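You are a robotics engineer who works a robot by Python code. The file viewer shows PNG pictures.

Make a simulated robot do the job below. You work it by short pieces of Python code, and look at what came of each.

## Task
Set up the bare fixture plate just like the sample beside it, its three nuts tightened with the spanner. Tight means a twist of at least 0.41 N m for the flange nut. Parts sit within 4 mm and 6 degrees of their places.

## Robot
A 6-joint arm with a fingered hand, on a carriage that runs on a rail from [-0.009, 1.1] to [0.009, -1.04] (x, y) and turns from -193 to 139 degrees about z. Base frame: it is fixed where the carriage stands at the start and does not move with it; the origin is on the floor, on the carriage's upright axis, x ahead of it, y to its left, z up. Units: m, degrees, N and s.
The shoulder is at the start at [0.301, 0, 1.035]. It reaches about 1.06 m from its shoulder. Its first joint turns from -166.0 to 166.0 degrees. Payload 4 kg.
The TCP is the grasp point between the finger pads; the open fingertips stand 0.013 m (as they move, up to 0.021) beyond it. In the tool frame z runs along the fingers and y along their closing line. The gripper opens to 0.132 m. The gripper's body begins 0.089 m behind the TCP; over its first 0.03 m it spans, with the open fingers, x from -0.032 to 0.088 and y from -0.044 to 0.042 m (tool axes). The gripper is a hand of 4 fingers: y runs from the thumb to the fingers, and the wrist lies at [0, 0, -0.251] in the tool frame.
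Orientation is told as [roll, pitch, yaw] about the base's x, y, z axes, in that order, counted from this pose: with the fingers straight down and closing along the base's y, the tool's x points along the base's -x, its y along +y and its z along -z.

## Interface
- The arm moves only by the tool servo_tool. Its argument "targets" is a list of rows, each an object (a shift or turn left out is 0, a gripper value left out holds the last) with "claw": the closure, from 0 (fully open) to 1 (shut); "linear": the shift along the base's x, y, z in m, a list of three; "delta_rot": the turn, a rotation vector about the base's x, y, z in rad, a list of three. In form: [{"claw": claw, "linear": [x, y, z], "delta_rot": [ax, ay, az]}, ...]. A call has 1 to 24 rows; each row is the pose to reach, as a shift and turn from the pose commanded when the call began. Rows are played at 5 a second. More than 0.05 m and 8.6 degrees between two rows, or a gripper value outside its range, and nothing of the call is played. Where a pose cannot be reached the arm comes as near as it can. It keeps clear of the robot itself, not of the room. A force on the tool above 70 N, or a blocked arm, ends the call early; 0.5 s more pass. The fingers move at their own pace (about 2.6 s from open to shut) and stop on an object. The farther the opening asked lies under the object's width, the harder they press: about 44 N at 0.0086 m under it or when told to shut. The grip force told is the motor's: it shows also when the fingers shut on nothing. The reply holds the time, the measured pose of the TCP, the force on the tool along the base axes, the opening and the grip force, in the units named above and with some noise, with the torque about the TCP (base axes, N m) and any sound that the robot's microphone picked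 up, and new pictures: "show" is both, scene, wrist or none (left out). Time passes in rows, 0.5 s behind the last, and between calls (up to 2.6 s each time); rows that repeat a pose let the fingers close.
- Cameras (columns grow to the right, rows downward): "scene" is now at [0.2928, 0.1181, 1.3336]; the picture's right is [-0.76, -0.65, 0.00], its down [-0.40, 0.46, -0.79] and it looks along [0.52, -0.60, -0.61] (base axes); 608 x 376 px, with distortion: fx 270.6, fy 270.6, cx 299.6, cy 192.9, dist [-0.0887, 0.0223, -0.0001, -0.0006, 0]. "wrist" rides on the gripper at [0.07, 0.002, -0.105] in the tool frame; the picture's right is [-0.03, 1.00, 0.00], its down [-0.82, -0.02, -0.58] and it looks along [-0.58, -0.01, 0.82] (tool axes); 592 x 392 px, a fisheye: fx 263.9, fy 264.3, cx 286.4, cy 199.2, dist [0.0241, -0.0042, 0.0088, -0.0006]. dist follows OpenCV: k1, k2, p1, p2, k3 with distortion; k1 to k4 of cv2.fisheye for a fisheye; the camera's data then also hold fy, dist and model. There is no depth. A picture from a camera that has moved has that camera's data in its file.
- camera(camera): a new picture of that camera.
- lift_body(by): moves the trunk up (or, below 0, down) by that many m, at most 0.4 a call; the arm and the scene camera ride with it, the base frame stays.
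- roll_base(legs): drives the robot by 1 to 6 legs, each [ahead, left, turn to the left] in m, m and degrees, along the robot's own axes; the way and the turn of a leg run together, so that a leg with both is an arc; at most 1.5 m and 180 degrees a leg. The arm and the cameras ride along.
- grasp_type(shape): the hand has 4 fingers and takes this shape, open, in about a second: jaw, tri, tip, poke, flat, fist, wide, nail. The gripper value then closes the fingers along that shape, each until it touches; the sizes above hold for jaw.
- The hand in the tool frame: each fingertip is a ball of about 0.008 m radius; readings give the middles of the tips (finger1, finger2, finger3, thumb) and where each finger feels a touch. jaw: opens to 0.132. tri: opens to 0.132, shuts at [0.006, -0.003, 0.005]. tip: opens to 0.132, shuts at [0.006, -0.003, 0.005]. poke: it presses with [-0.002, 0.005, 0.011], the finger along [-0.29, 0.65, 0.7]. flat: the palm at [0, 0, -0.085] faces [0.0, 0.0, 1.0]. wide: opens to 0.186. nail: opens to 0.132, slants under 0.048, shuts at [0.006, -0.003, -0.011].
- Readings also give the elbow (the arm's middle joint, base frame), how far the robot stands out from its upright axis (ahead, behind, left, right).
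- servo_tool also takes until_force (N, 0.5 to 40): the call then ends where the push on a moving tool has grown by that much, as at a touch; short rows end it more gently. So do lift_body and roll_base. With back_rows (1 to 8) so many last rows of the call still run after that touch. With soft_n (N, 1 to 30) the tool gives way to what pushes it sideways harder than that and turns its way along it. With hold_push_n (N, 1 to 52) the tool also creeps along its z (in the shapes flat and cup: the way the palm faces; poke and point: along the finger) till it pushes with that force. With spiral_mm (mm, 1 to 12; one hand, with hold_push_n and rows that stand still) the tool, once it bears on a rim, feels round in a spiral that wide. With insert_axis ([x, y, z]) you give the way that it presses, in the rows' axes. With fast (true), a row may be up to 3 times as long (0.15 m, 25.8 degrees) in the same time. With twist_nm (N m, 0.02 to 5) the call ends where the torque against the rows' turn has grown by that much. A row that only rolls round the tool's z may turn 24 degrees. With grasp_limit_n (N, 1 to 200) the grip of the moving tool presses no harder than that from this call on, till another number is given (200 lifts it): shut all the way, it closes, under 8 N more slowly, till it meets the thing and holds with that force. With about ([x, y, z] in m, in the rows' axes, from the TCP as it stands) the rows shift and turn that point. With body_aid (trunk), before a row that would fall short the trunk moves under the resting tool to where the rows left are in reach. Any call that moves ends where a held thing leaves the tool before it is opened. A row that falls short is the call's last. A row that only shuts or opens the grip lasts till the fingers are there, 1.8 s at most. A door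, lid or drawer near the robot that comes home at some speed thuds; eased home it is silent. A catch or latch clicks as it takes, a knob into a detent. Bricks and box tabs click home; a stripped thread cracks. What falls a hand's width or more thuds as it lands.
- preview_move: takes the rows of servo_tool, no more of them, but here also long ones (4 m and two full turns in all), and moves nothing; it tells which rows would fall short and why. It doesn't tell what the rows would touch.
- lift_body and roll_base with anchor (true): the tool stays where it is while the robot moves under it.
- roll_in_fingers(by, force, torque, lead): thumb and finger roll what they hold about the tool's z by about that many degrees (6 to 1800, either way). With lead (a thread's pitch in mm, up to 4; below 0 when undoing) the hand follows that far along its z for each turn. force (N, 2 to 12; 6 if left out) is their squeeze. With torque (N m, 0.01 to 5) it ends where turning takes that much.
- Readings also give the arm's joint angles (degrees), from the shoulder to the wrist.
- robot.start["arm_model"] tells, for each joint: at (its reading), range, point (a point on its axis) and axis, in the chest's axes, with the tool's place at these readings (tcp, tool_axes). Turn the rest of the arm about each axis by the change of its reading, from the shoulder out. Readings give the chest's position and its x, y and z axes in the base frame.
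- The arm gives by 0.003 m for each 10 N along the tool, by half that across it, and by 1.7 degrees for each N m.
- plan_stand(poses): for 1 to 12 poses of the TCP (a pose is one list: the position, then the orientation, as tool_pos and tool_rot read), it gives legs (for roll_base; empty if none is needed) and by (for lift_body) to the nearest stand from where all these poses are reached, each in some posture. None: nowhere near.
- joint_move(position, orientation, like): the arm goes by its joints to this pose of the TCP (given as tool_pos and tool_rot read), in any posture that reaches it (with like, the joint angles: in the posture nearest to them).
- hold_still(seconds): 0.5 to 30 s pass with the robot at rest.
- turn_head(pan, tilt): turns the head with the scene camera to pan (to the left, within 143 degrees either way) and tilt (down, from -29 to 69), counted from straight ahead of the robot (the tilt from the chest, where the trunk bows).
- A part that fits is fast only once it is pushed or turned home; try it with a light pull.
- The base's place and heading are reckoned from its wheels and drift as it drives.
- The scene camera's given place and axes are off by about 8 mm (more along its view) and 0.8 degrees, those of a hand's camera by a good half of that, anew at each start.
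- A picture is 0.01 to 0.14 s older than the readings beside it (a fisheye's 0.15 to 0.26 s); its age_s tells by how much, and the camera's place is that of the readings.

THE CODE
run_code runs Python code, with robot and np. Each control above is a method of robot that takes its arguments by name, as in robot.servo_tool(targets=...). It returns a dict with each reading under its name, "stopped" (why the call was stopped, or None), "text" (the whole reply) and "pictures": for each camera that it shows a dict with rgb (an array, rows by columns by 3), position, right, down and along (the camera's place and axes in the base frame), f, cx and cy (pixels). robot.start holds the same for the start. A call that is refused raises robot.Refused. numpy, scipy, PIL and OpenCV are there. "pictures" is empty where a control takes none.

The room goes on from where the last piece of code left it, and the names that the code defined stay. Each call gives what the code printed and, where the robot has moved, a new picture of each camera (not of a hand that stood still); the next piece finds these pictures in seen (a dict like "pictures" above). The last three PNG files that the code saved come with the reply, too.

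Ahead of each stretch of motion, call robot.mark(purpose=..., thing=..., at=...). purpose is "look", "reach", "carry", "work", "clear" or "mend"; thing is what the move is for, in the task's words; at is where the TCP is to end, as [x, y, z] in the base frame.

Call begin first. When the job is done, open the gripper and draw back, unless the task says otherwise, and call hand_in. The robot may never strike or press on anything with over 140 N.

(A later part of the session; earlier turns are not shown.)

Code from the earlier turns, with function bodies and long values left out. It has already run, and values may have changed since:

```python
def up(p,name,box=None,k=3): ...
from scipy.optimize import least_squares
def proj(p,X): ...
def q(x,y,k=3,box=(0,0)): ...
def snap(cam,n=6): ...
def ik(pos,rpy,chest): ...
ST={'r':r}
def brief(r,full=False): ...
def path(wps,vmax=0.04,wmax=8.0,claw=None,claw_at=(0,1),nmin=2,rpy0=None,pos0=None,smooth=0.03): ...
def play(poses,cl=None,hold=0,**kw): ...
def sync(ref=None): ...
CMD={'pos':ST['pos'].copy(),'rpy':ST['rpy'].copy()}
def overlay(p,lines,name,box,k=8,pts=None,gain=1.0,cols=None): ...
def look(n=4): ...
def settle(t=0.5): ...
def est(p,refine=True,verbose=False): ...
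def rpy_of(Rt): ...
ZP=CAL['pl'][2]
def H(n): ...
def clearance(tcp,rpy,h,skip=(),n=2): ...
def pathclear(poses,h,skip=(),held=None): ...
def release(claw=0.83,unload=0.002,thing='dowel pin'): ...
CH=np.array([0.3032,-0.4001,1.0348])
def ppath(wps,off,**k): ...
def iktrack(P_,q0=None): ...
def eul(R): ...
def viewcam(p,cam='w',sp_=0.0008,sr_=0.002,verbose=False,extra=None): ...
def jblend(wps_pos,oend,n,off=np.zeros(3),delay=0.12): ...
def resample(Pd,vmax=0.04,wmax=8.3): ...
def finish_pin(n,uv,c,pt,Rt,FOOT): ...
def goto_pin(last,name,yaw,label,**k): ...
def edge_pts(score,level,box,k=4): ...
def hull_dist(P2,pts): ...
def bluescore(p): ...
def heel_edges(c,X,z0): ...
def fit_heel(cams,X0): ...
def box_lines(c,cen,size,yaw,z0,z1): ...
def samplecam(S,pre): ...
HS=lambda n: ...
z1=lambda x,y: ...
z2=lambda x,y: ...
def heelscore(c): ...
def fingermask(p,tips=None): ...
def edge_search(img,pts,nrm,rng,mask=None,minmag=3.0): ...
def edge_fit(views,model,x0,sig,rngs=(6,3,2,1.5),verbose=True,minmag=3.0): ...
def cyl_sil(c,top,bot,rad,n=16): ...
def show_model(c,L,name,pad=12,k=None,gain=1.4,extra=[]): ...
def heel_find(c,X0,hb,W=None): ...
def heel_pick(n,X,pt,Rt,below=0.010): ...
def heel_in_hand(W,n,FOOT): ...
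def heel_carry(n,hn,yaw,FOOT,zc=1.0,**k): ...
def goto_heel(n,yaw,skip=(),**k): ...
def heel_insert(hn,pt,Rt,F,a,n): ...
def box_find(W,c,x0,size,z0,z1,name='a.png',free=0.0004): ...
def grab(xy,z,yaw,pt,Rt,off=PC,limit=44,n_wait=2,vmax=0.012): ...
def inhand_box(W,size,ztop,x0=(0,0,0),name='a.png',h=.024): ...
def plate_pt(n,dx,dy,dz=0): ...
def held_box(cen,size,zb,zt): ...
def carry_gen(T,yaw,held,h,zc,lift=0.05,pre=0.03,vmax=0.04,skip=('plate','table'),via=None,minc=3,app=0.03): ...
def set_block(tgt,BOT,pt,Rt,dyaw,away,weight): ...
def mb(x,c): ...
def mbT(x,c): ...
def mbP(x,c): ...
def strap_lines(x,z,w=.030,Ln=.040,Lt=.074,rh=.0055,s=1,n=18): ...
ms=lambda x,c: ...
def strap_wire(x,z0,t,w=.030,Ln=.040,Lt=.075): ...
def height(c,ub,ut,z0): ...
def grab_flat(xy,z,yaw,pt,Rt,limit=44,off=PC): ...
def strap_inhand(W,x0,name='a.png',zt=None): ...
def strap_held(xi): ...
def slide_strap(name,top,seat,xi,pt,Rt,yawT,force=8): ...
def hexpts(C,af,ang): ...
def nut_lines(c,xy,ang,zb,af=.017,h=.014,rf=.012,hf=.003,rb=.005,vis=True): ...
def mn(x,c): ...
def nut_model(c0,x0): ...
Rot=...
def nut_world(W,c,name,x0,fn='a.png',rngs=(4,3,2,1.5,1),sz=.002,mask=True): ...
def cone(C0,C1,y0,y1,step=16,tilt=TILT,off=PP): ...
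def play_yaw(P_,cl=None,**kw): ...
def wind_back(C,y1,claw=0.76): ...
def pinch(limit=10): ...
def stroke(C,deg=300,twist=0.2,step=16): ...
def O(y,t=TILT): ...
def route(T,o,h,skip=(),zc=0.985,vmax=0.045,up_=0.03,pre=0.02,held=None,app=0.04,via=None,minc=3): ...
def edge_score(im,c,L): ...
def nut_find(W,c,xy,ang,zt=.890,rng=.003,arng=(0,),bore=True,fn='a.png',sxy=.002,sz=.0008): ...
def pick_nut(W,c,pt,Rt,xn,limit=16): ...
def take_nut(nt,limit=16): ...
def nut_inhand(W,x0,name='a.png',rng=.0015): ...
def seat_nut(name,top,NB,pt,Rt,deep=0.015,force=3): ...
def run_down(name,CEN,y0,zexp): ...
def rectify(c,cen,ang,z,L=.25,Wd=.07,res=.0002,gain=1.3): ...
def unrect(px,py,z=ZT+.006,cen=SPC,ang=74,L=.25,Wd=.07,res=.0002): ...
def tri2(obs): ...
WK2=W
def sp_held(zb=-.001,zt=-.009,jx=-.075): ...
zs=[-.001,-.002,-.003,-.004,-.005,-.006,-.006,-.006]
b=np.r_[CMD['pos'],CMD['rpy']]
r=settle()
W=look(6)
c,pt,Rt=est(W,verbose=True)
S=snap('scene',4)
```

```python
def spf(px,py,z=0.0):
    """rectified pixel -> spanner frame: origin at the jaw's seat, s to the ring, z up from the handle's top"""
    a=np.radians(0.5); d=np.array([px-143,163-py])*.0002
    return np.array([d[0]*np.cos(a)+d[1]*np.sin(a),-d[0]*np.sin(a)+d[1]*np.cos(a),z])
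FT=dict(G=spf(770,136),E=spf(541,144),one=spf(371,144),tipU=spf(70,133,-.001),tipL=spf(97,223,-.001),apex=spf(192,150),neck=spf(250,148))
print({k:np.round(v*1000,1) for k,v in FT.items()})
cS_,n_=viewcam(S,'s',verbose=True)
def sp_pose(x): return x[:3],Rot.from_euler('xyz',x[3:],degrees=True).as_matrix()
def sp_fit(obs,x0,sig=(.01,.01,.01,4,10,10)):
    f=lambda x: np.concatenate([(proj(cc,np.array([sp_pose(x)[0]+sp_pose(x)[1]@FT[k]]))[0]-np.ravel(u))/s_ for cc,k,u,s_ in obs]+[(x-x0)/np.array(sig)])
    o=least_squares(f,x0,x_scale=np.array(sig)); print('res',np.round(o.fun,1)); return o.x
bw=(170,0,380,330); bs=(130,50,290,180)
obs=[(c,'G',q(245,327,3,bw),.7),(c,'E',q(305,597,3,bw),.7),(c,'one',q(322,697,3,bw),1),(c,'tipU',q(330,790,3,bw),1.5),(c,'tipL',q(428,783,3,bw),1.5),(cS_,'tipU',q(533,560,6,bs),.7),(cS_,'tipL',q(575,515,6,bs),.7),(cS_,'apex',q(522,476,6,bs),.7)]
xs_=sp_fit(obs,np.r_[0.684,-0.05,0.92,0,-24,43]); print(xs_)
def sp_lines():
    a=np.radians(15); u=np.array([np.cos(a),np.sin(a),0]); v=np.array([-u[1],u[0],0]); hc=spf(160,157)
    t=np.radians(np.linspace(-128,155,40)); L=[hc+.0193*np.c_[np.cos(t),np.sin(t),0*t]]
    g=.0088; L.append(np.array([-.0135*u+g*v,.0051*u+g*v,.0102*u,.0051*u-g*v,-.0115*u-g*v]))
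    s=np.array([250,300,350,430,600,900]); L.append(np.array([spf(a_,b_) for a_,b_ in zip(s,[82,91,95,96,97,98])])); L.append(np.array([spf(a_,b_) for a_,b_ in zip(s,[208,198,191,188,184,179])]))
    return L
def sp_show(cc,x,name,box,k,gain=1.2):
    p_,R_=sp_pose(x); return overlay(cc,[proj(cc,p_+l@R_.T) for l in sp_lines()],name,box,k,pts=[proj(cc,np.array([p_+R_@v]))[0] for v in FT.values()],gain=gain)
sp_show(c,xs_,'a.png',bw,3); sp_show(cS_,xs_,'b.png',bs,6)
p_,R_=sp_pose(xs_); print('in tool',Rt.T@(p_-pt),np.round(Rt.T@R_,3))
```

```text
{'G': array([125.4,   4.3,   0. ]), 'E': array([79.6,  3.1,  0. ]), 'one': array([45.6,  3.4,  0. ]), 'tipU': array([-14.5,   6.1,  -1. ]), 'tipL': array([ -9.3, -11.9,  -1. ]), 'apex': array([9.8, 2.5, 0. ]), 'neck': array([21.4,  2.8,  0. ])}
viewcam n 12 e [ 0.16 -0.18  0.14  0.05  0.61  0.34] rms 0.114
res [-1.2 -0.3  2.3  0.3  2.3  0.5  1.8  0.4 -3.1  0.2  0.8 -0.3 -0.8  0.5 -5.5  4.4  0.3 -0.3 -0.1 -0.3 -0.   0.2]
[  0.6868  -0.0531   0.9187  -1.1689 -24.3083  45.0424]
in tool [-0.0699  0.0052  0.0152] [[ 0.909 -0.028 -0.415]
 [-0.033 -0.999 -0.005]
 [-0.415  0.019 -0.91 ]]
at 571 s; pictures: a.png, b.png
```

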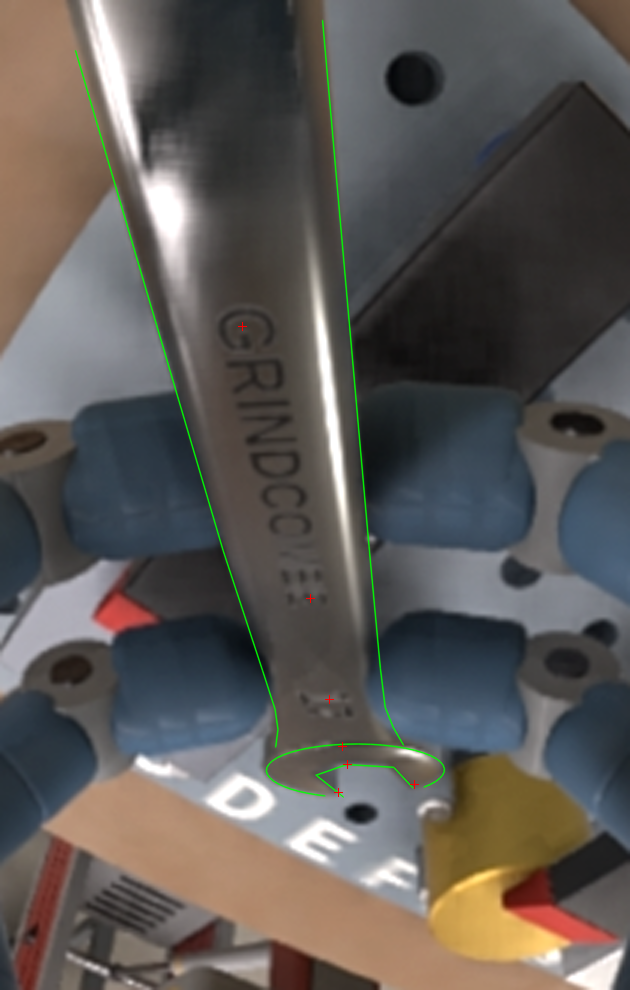

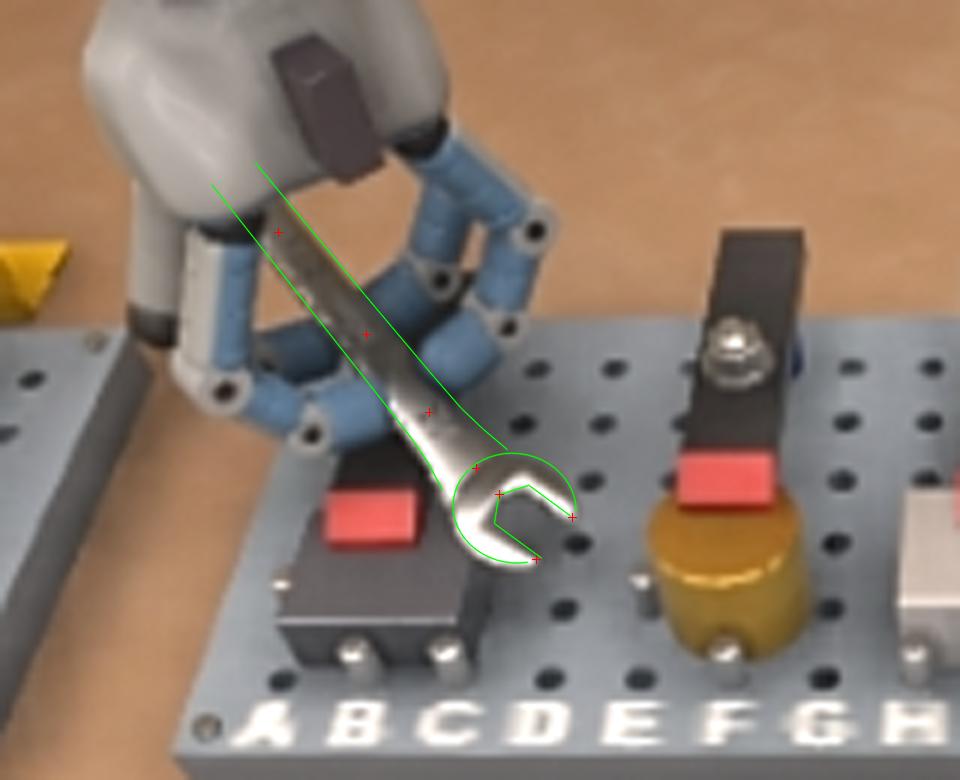

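```python
obs=[o_ for o_ in obs if o_[1]!='apex']; xs_=sp_fit(obs,xs_); print(xs_)
p_,R_=sp_pose(xs_); pT=Rt.T@(p_-pt); RT=Rt.T@R_
def sp_pts():
    g=[[s,.0035+t,z] for s in np.arange(.02,.18,.008) for t in(-.008,0,.008) for z in(0,-.005)]
    g+=[[.0034+.0185*np.cos(t),.0012+.0185*np.sin(t),z] for t in np.linspace(0,6.28,14) for z in(0,-.006)]
    g+=[[.186+.0135*np.cos(t),.005+.0135*np.sin(t),z] for t in np.linspace(0,6.28,10) for z in(.002,-.007)]
    return np.array(g)
def sp_heldT(pT,RT): g=pT+sp_pts()@RT.T; return np.c_[g,np.full(len(g),.0005)]
def tool_for(ref_world,phi,pT,RT,ref=np.array([.075,.0035,0]),pitch=0,yawref=None):
    Rs=Rot.from_euler('xyz',[0,pitch,phi],degrees=True).as_matrix(); R=Rs@RT.T
    o=np.array(rpy_of(R)); o[2]+=360*np.round(((phi-180 if yawref is None else yawref)-o[2])/360)
    return np.array(ref_world)-R@(pT+RT@ref),o
PHB=108.0; uB=np.array([np.cos(np.radians(PHB)),np.sin(np.radians(PHB)),0])
REF=H('B4')-uB*(.132-.075)+[0,0,.0545+.005]
Tb,ob=tool_for(REF,PHB,pT,RT); print(Tb,ob,ik(Tb,ob,CH),clearance(Tb,ob,.013,(),4),clearance(Tb,ob,.022,(),4))
ref0=p_+R_@[.075,.0035,0]; print(ref0)
w1=tool_for(ref0+[0,0,.016],45,pT,RT,pitch=-14); w2=tool_for(np.r_[ref0[:2]+[.002,-.004],ZP+.090],52,pT,RT,pitch=-2); w3=tool_for(REF+[0,0,.031],PHB-3,pT,RT); w4=tool_for(REF+[0,0,.009],PHB,pT,RT)
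P_,cl=path([w1,w2,w3,w4],vmax=0.012,wmax=5,smooth=0.012)
print(len(P_),pathclear(P_[:-3],.013,('table',),sp_heldT(pT,RT)),pathclear(P_[2:-3],.013,('table',),sp_heldT(pT,RT)) ); print(np.round(P_,3)); print(iktrack(P_[::4]))
```

```text
res [-0.9 -0.2  1.5  0.1  1.4  0.2  1.1  0.  -3.8  0.2  0.4  0.2 -1.1  0.9 -0.   0.1 -0.  -0.3 -0.  -0. ]
[  0.6863  -0.0526   0.9185  -2.3543 -24.4769  44.6532]
[ 0.7547 -0.0581  0.929 ] [ -1.8114 -24.7108 -72.7758] (array([-46.1,  37.5,  88.7, -22. ,  69.5,  39.9]), np.float64(0.0)) [(11.2, 'strapB4'), (21.3, 'nutB4'), (23.9, 'nutF4'), (24.1, 'strapF4')] [(9.6, 'strapB4'), (21.9, 'strapF4'), (22.4, 'heelB6'), (22.4, 'nutF4')]
[ 0.7324 -0.0021  0.9494]
19 [(6.4, 'held-studB4'), (7.0, 'held-studB4'), (7.7, 'held-studB4')] [(9.2, 'studB4'), (11.1, 'studB4'), (12.2, 'held-studF4')]
[[   0.734   -0.002    0.937   -0.269   -1.441 -136.914]
 [   0.733   -0.002    0.941   -0.853   -4.562 -136.511]
 [   0.732   -0.003    0.947   -1.61    -9.332 -135.593]
 [   0.732   -0.005    0.952   -1.913  -13.889 -133.77 ]
 [   0.732   -0.007    0.956   -1.903  -18.118 -131.268]
 [   0.733   -0.011    0.958   -1.863  -21.061 -127.404]
 [   0.735   -0.015    0.959   -1.843  -22.501 -122.716]
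 [   0.737   -0.02     0.959   -1.835  -23.084 -117.831]
 [   0.739   -0.024    0.959   -1.832  -23.309 -112.912]
 [   0.741   -0.029    0.96    -1.829  -23.495 -107.991]
 [   0.743   -0.033    0.96    -1.826  -23.681 -103.07 ]
 [   0.745   -0.038    0.96    -1.824  -23.866  -98.149]
 [   0.747   -0.042    0.96    -1.821  -24.052  -93.227]
 [   0.749   -0.047    0.96    -1.818  -24.238  -88.306]
 [   0.751   -0.051    0.959   -1.816  -24.421  -83.385]
 [   0.753   -0.055    0.957   -1.813  -24.597  -78.463]
 [   0.755   -0.058    0.949   -1.811  -24.711  -74.307]
 [   0.755   -0.058    0.942   -1.811  -24.711  -73.259]
 [   0.755   -0.058    0.938   -1.811  -24.711  -72.776]]
[[-43.  32.  92.   0.  57.  89.]
 [-42.  41.  76.  -0.  81.  84.]
 [-44.  42.  74.  -7.  86.  69.]
 [-45.  39.  80. -14.  81.  54.]
 [-46.  36.  87. -21.  72.  40.]]
at 571 s; pictures: none, as the robot has not moved
```

```python
P_[:,3]*=0.4
robot.mark(purpose='mend',thing='spanner',at=list(Tb))
r=play(P_); brief(r,1)
r=settle(); brief(r,1)
W=look(6); c,pt,Rt=est(W,verbose=True); print(pt,rpy_of(Rt))
S=snap('scene',4); cS_,n_=viewcam(S,'s',verbose=True)
xs_=np.r_[pt+Rt@pT,Rot.from_matrix(Rt@RT).as_euler('xyz',degrees=True)]; print(xs_)
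sp_show(c,xs_,'a.png',bw,3); bs=(150,50,310,180); sp_show(cS_,xs_,'b.png',bs,6)
```

```text
t 575.3 | stopped None | tool_pos [0.7553, -0.0581, 0.9389] | tool_rot [-0.8, -24.8, -72.9] | ft_force [-0.4, -0.4, -1.6] | wrist_torque [0.03, -0.02, -0.01] | gripper_width 0.0131 | finger_force 4.8
    {'touch': [[0.0159, 0.0067, -0.0184], [-0.0217, 0.0095, -0.0036], [-0.0188, -0.0095, -0.0053], [0.0159, -0.0103, -0.0185]], "joints allow a turn about the tool's z of": [130.0, -210.0]}
    tips [[0.018, 0.0105, -0.0132], [-0.0179, 0.0144, -0.0114], [-0.0177, -0.0152, -0.0108], [0.0179, -0.0132, -0.0119]] q [-46.6, 36.7, 0.0, 88.7, -22.6, 69.8, 40.4]
t 575.8 | stopped None | tool_pos [0.7553, -0.0581, 0.9391] | tool_rot [-0.8, -24.8, -72.9] | ft_force [0.2, 0.1, -2.2] | wrist_torque [-0.02, -0.04, 0.01] | gripper_width 0.0131 | finger_force 4.5
    {'mean force': [0.22, -0.47, -1.19], 'touch': [[0.0168, 0.0064, -0.0182], [-0.0218, 0.0091, -0.0036], [-0.0191, -0.0097, -0.0052], [0.0159, -0.0102, -0.0177]]}
    tips [[0.018, 0.0105, -0.0132], [-0.0179, 0.0144, -0.0114], [-0.0177, -0.0152, -0.0108], [0.0179, -0.0132, -0.0119]] q [-46.6, 36.7, 0.0, 88.7, -22.6, 69.8, 40.4]
viewcam n 6 e [ 0.03 -1.28  0.17  0.83  0.54  0.75] rms 0.091
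[ 0.7554 -0.0578  0.9373] [ -0.8119 -24.9596 -73.0121]
viewcam n 12 e [ 0.07 -0.18 -0.04 -0.1   0.82  0.16] rms 0.131
[  0.7799  -0.1234   0.9527  -0.9026   0.2643 108.1814]
at 576 s; pictures: scene, wrist, a.png, b.png
```

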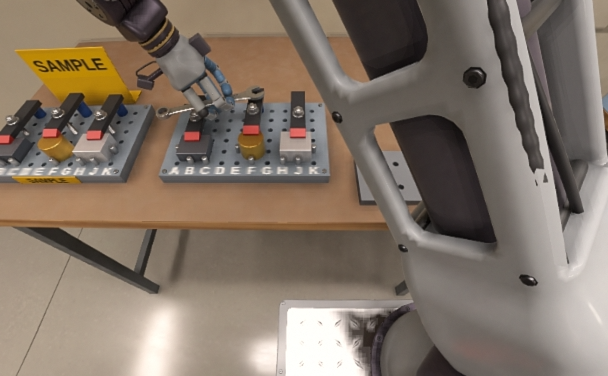

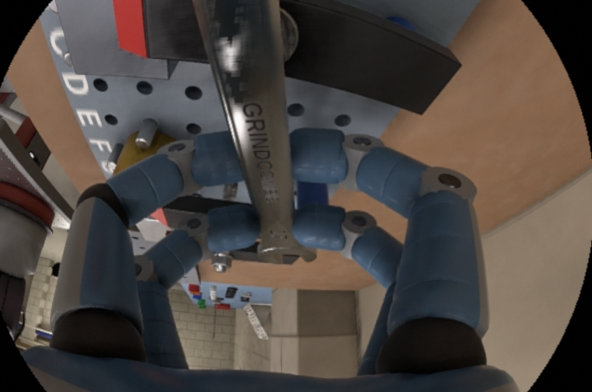

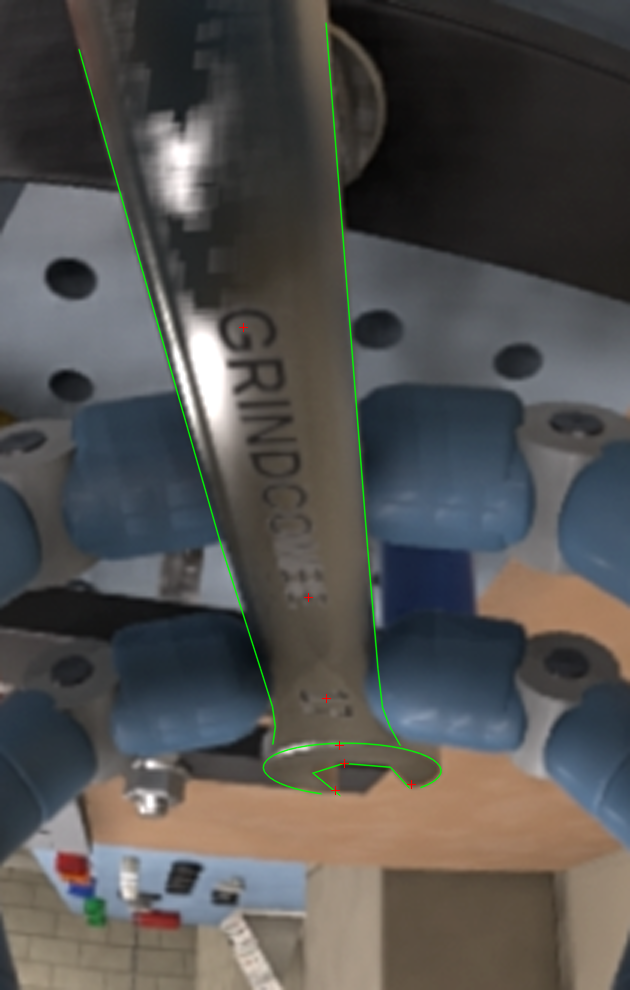

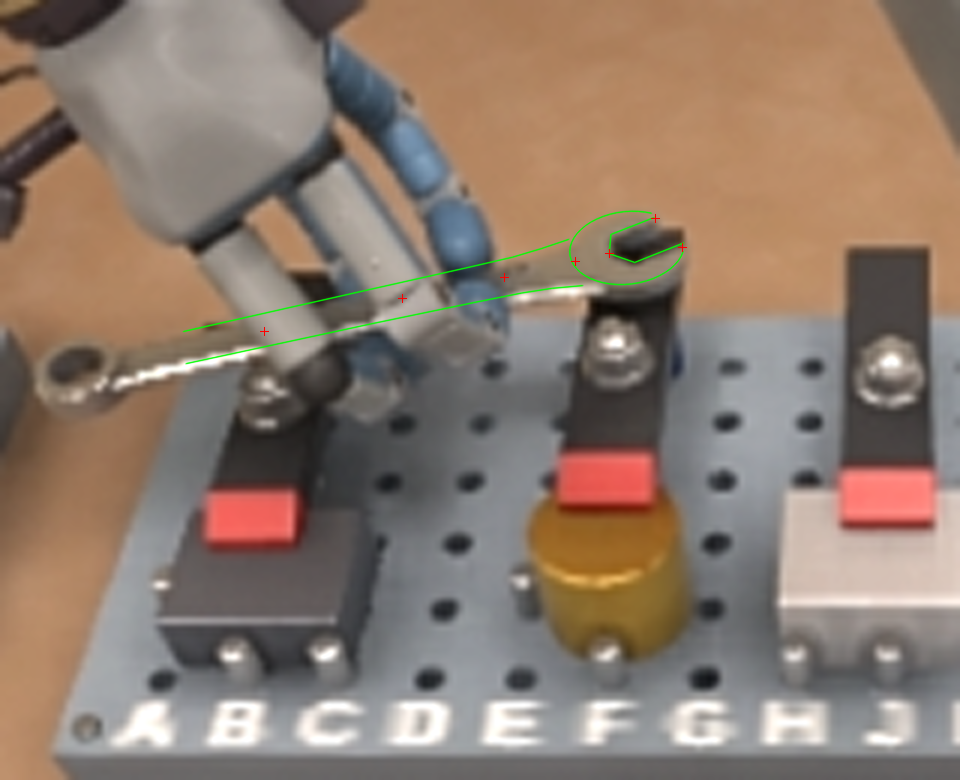

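```python
p_,R_=sp_pose(xs_); sl=R_.T@(H('B4')+[0,0,.054]-p_); print('stud in spanner frame',sl*1000)
d=R_@np.array([0,sl[1]-.0040,0]); print(d)
b=np.r_[CMD['pos']+[d[0],d[1],0],CMD['rpy']]
zs=[-.002,-.004,-.006,-.0075,-.009,-.010,-.011,-.012,-.012,-.012,-.012]
r=play(np.array([b+[0,0,z,0,0,0] for z in zs]),None,0,until_force=4.5); brief(r,1)
r=settle(); brief(r,1)
W=look(6); c,pt,Rt=est(W,verbose=True); print(pt,rpy_of(Rt))
S=snap('scene',4); cS_,n_=viewcam(S,'s',verbose=True)
xs_=np.r_[pt+Rt@pT,Rot.from_matrix(Rt@RT).as_euler('xyz',degrees=True)]; print(xs_,(xs_[2]-ZP)*1000)
sp_show(c,xs_,'a.png',bw,3); sp_show(cS_,xs_,'b.png',bs,6)
```

```text
stud in spanner frame [131.8663   4.0671 -13.5645]
[-0.0001 -0.     -0.    ]
t 578.0 | stopped stopped in row 9: the force on the tool changed by as much as was asked; the commanded pose now lies on the row's line, as far along as the tool got | tool_pos [0.7547, -0.0574, 0.9292] | tool_rot [-0.9, -24.9, -73.0] | ft_force [0.3, -0.3, 1.0] | wrist_torque [-0.04, 0.04, 0.02] | gripper_width 0.0131 | finger_force 5.1
    {'touch': [[0.0165, 0.0068, -0.0191], [-0.0212, 0.009, -0.004], [-0.0195, -0.0099, -0.0051], [0.0163, -0.0106, -0.0177]], "joints allow a turn about the tool's z of": [130.0, -210.0], 'stopped in row 9': "the force on the tool changed by as much as was asked; the commanded pose now lies on the row's line, as far along as the tool got"}
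    tips [[0.018, 0.0105, -0.0132], [-0.0176, 0.0148, -0.011], [-0.0177, -0.0152, -0.0108], [0.0179, -0.0132, -0.0119]] q [-46.6, 37.4, 0.0, 89.1, -22.7, 68.8, 40.8]
t 578.5 | stopped None | tool_pos [0.7547, -0.0574, 0.9292] | tool_rot [-0.9, -24.9, -73.0] | ft_force [0.0, -0.4, 0.2] | wrist_torque [-0.03, 0.0, -0.04] | gripper_width 0.0131 | finger_force 4.8
    {'mean force': [-0.17, 0.17, 0.85], 'touch': [[0.0167, 0.0074, -0.0186], [-0.0217, 0.009, -0.0042], [-0.0187, -0.0106, -0.0052], [0.0158, -0.011, -0.0178]]}
    tips [[0.018, 0.0105, -0.0132], [-0.0176, 0.0148, -0.011], [-0.0177, -0.0152, -0.0108], [0.0179, -0.0132, -0.0119]] q [-46.6, 37.4, 0.0, 89.1, -22.7, 68.8, 40.8]
viewcam n 4 e [ 0.07 -0.23 -1.46  0.8  -0.55  0.73] rms 0.051
[ 0.7553 -0.0579  0.9279] [ -0.8833 -24.9706 -73.0002]
viewcam n 12 e [ 0.03 -0.16  0.   -0.09  0.78  0.11] rms 0.129
[  0.7798  -0.1236   0.9433  -0.8377   0.274  108.1635] 58.864369931094565
at 578 s; pictures: scene, wrist, a.png, b.png
```

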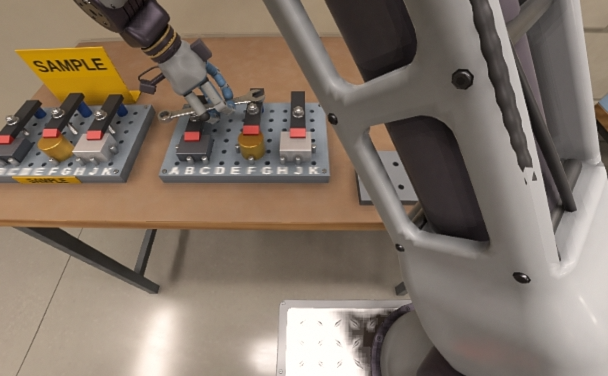

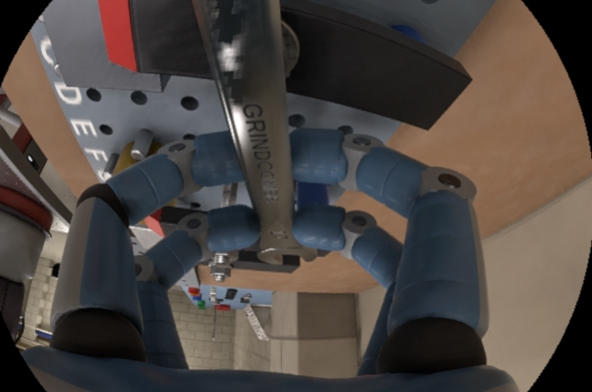

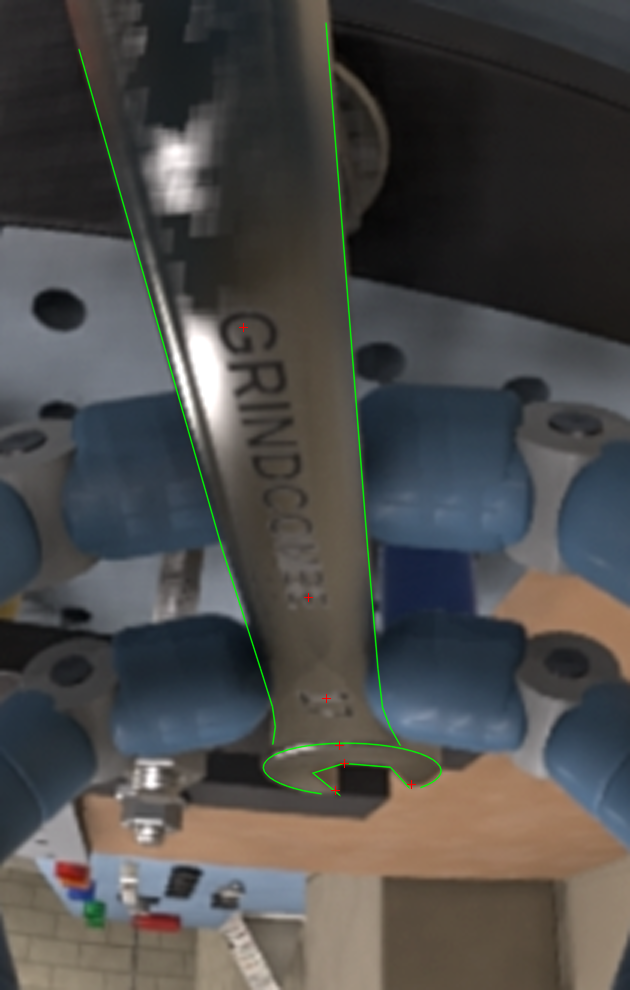

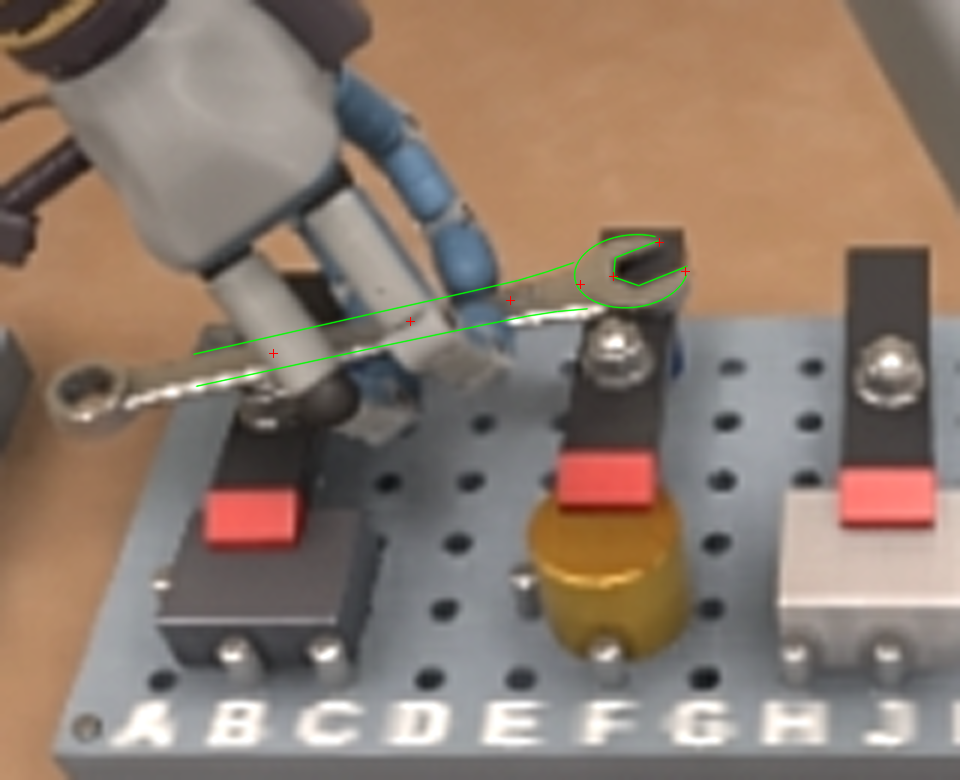

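```python
CMD['rpy']=P_[-1][3:].copy()
d0=ST['pos']-pt
r=release(claw=0.77,unload=0,thing='spanner'); r=settle()
robot.mark(purpose='mend',thing='spanner',at=list(REF-[0,0,.013]))
W=look(4); c,pt2,Rt2=est(W,verbose=True); sp_show(c,xs_,'a.png',bw,3)
p_,R_=sp_pose(xs_); NP=np.array([0,0,-.0115])
Gp=p_+R_@[.075,.0040,0]; Gp[2]=ZP+.0590-.0015; o=O(108.2-180,0)
P_,cl=ppath([(Gp+d0,o)],NP,vmax=0.006,wmax=6)
print(len(P_),pathclear(P_,.023,('table',)))
r=play(P_); r=settle(); brief(r,1)
W=look(6); c,pt,Rt=est(W,verbose=True); print(pt,rpy_of(Rt),'pads above plate',((pt+Rt@NP)[2]-ZP)*1000)
sp_show(c,xs_,'b.png',bw,3); WK4=W; cK4=c
```

```text
released t 579.7 0.0299 0.2 None [[0.0179, 0.0232, -0.011], [-0.0187, 0.0232, -0.0112], [-0.0179, -0.0225, -0.0107], [0.0173, -0.0241, -0.0107]]
viewcam n 4 e [ 0.12 -0.21 -1.51  0.83 -0.41  0.92] rms 0.064
7 [(9.8, 'strapB4'), (9.9, 'strapB4'), (10.1, 'strapB4')]
t 582.4 | stopped None | tool_pos [0.7539, -0.0534, 0.9313] | tool_rot [0.0, -0.5, -72.0] | ft_force [1.2, 0.0, 0.2] | wrist_torque [0.01, 0.0, -0.02] | gripper_width 0.0299 | finger_force 0.2
    {'mean force': [0.04, 0.12, -0.26]}
    tips [[0.0179, 0.0232, -0.011], [-0.0187, 0.0232, -0.0112], [-0.0179, -0.0225, -0.0107], [0.0173, -0.0241, -0.0107]] q [-38.1, 30.1, 0.0, 97.7, -0.6, 52.3, 20.4]
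viewcam n 5 e [ 0.35 -2.05  0.46 -0.86 -0.48  0.24] rms 0.163
[ 0.7528 -0.0527  0.9306] [ -0.0129  -0.6234 -71.9052] pads above plate 57.69090197176641
at 582 s; pictures: scene, wrist, a.png, b.png
```

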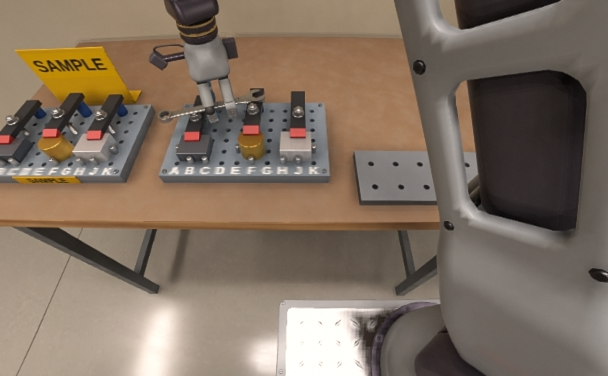

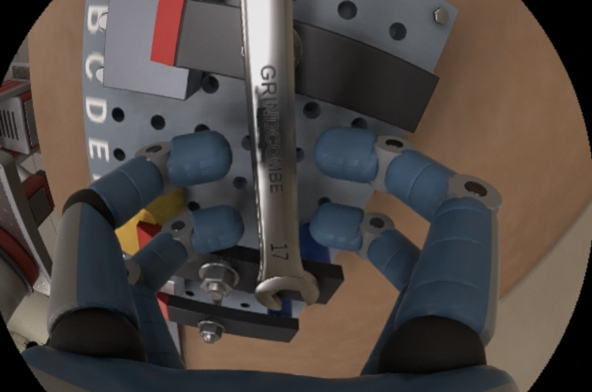

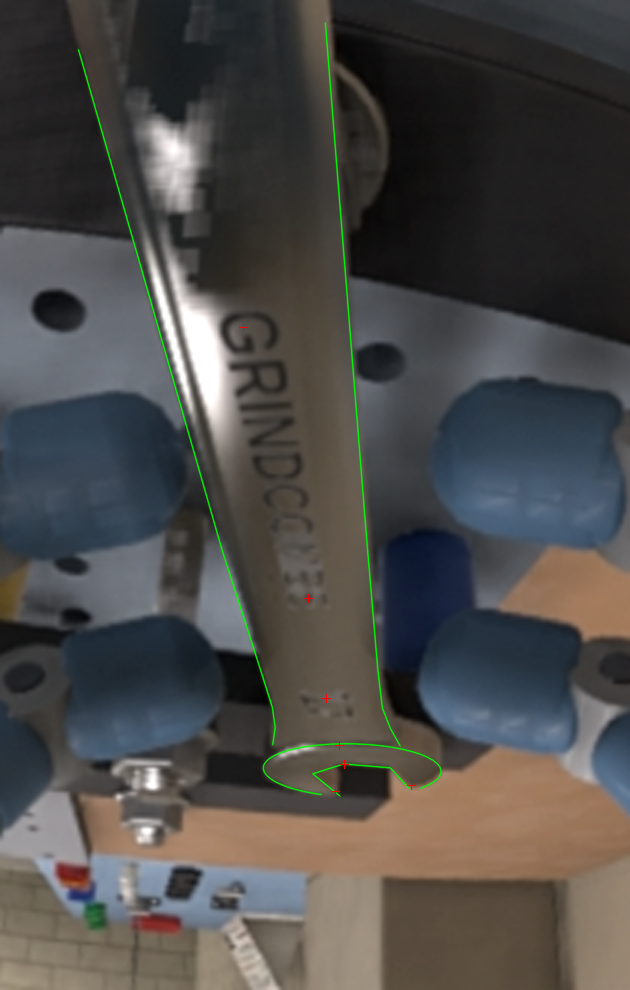

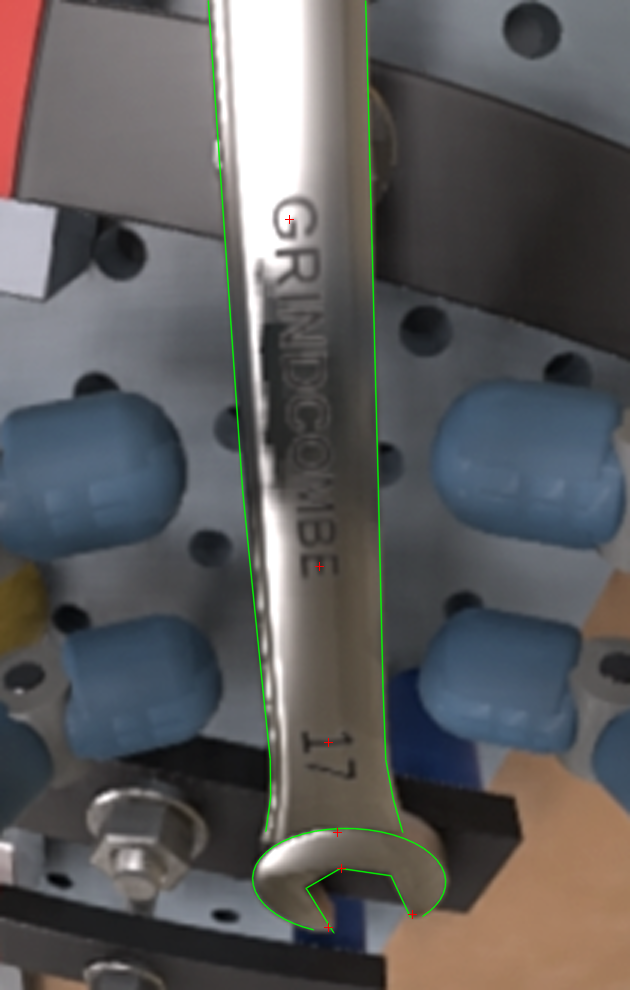

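```python
b=np.r_[CMD['pos']-[0,0,.0008],CMD['rpy']]
r=play(np.array([b,b]),[None,1.0],grasp_limit_n=40); brief(r,1)
for i in range(3):
    r=settle(); brief(r,1)
    if r['finger_force']>34: break
W=look(6); c,pt,Rt=est(W,verbose=True); print(pt,rpy_of(Rt))
sp_show(c,xs_,'b.png',bw,3)
```

```text
t 583.9 | stopped None | tool_pos [0.7517, -0.0531, 0.9304] | tool_rot [0.0, -0.5, -72.0] | ft_force [0.3, -0.6, 0.1] | wrist_torque [-0.04, 0.01, 0.03] | gripper_width 0.0142 | finger_force 40.9
    {'touch': [[0.0179, 0.0066, -0.0123], [-0.0187, 0.0087, -0.0122], [-0.0187, -0.0099, -0.0115], [0.0177, -0.01, -0.0116]], "joints allow a turn about the tool's z of": [150.0, -190.0]}
    tips [[0.0184, 0.0117, -0.013], [-0.0178, 0.0122, -0.0115], [-0.0182, -0.0148, -0.0116], [0.018, -0.0145, -0.0113]] q [-38.2, 30.2, 0.0, 97.8, -0.6, 52.1, 20.4]
t 584.4 | stopped None | tool_pos [0.7517, -0.0531, 0.9305] | tool_rot [0.0, -0.5, -72.0] | ft_force [-0.4, -0.1, 0.3] | wrist_torque [-0.06, 0.01, -0.02] | gripper_width 0.0105 | finger_force 40.1
    {'mean force': [-0.13, 0.0, 0.34], 'touch': [[0.0189, 0.009, -0.0127], [-0.0189, 0.0086, -0.0125], [-0.0193, -0.0108, -0.0125], [0.0189, -0.0103, -0.0117]]}
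    tips [[0.0184, 0.0117, -0.013], [-0.0178, 0.0129, -0.0126], [-0.0182, -0.0148, -0.0116], [0.0191, -0.014, -0.0121]] q [-38.2, 30.2, 0.0, 97.8, -0.6, 52.1, 20.4]
viewcam n 6 e [-0.44 -0.59  0.18 -0.12 -0.24 -1.62] rms 0.088
[ 0.7527 -0.0528  0.9288] [ -0.0695  -0.5835 -71.8722]
at 584 s; pictures: scene, wrist, b.png
```

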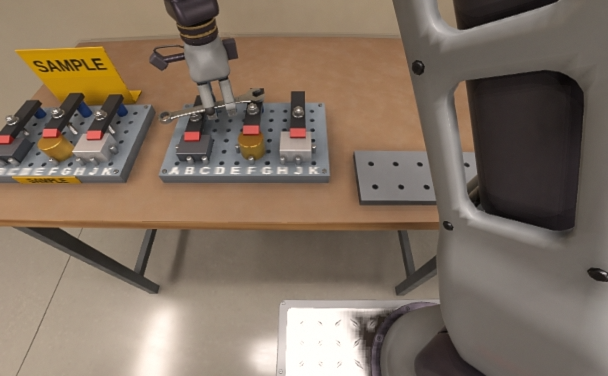

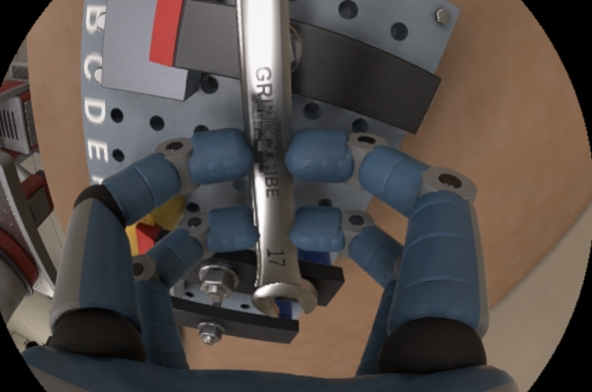

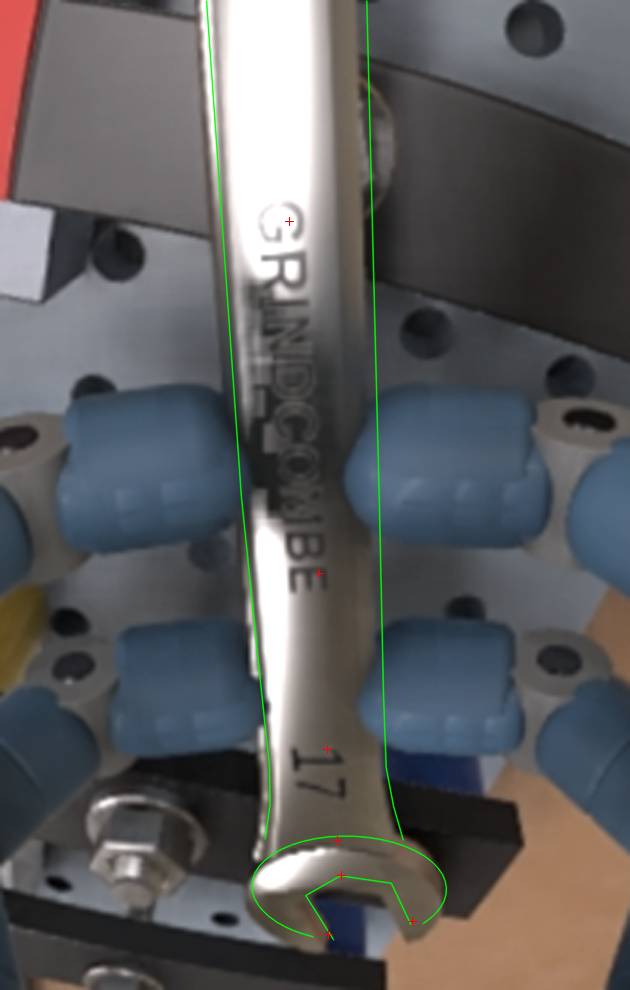

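```python
W=look(10); c,pt,Rt=est(W,verbose=True); WK5=W; cK5=c
S=snap('scene',10); cS_,n_=viewcam(S,'s',verbose=True)
up(W,'a.png',(235,235,335,325),10); up(W,'b.png',(225,50,325,210),6); up(S,'c.png',(150,75,280,135),9)
```

```text
viewcam n 6 e [-0.44 -0.59  0.18 -0.12 -0.24 -1.63] rms 0.089
viewcam n 9 e [ 0.17 -0.21  0.25 -0.    0.55  0.35] rms 0.079
at 584 s; pictures: a.png, b.png, c.png
```

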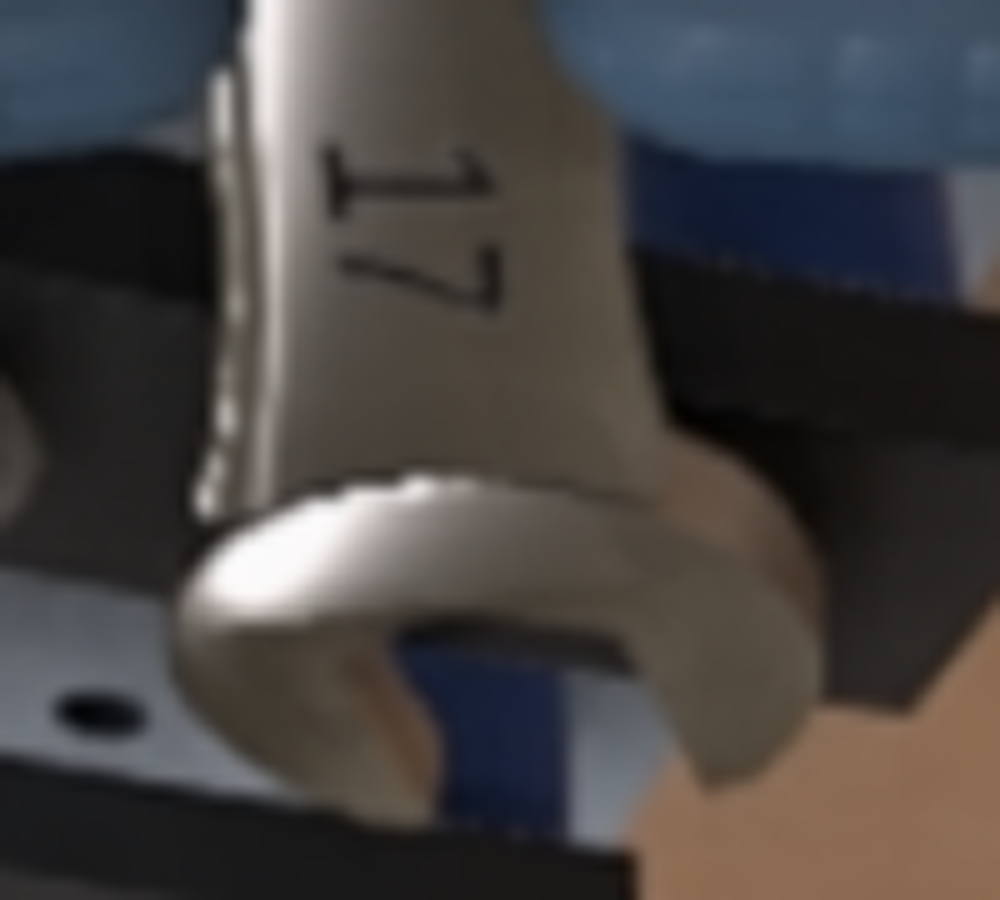

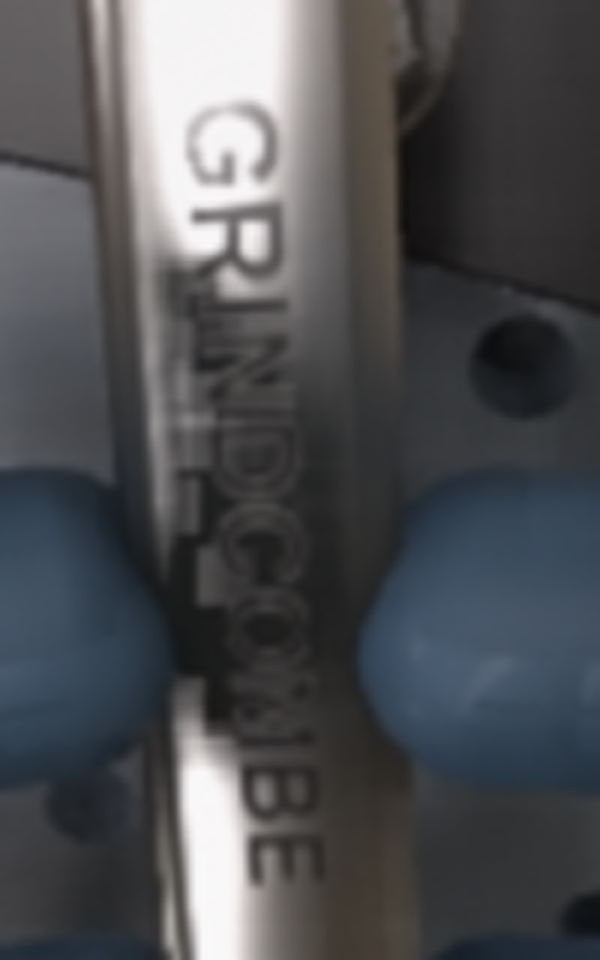

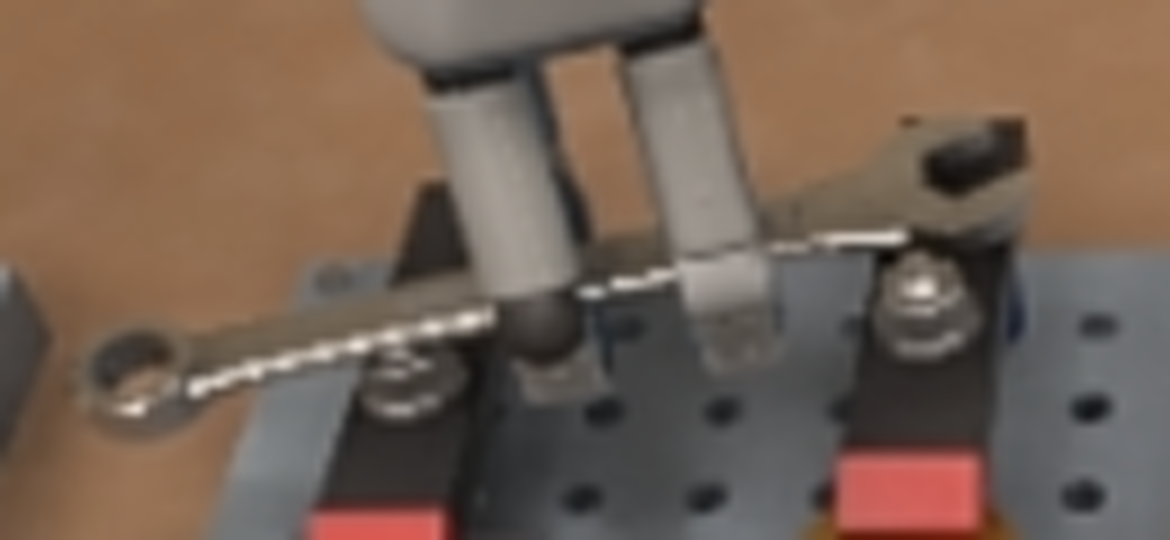

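```python
up(WK4,'a.png',(235,235,335,325),10); up(WK4,'b.png',(225,50,325,210),6); up(WK2,'c.png',(235,235,335,325),10)
```

```text
at 584 s; pictures: a.png, b.png, c.png
```

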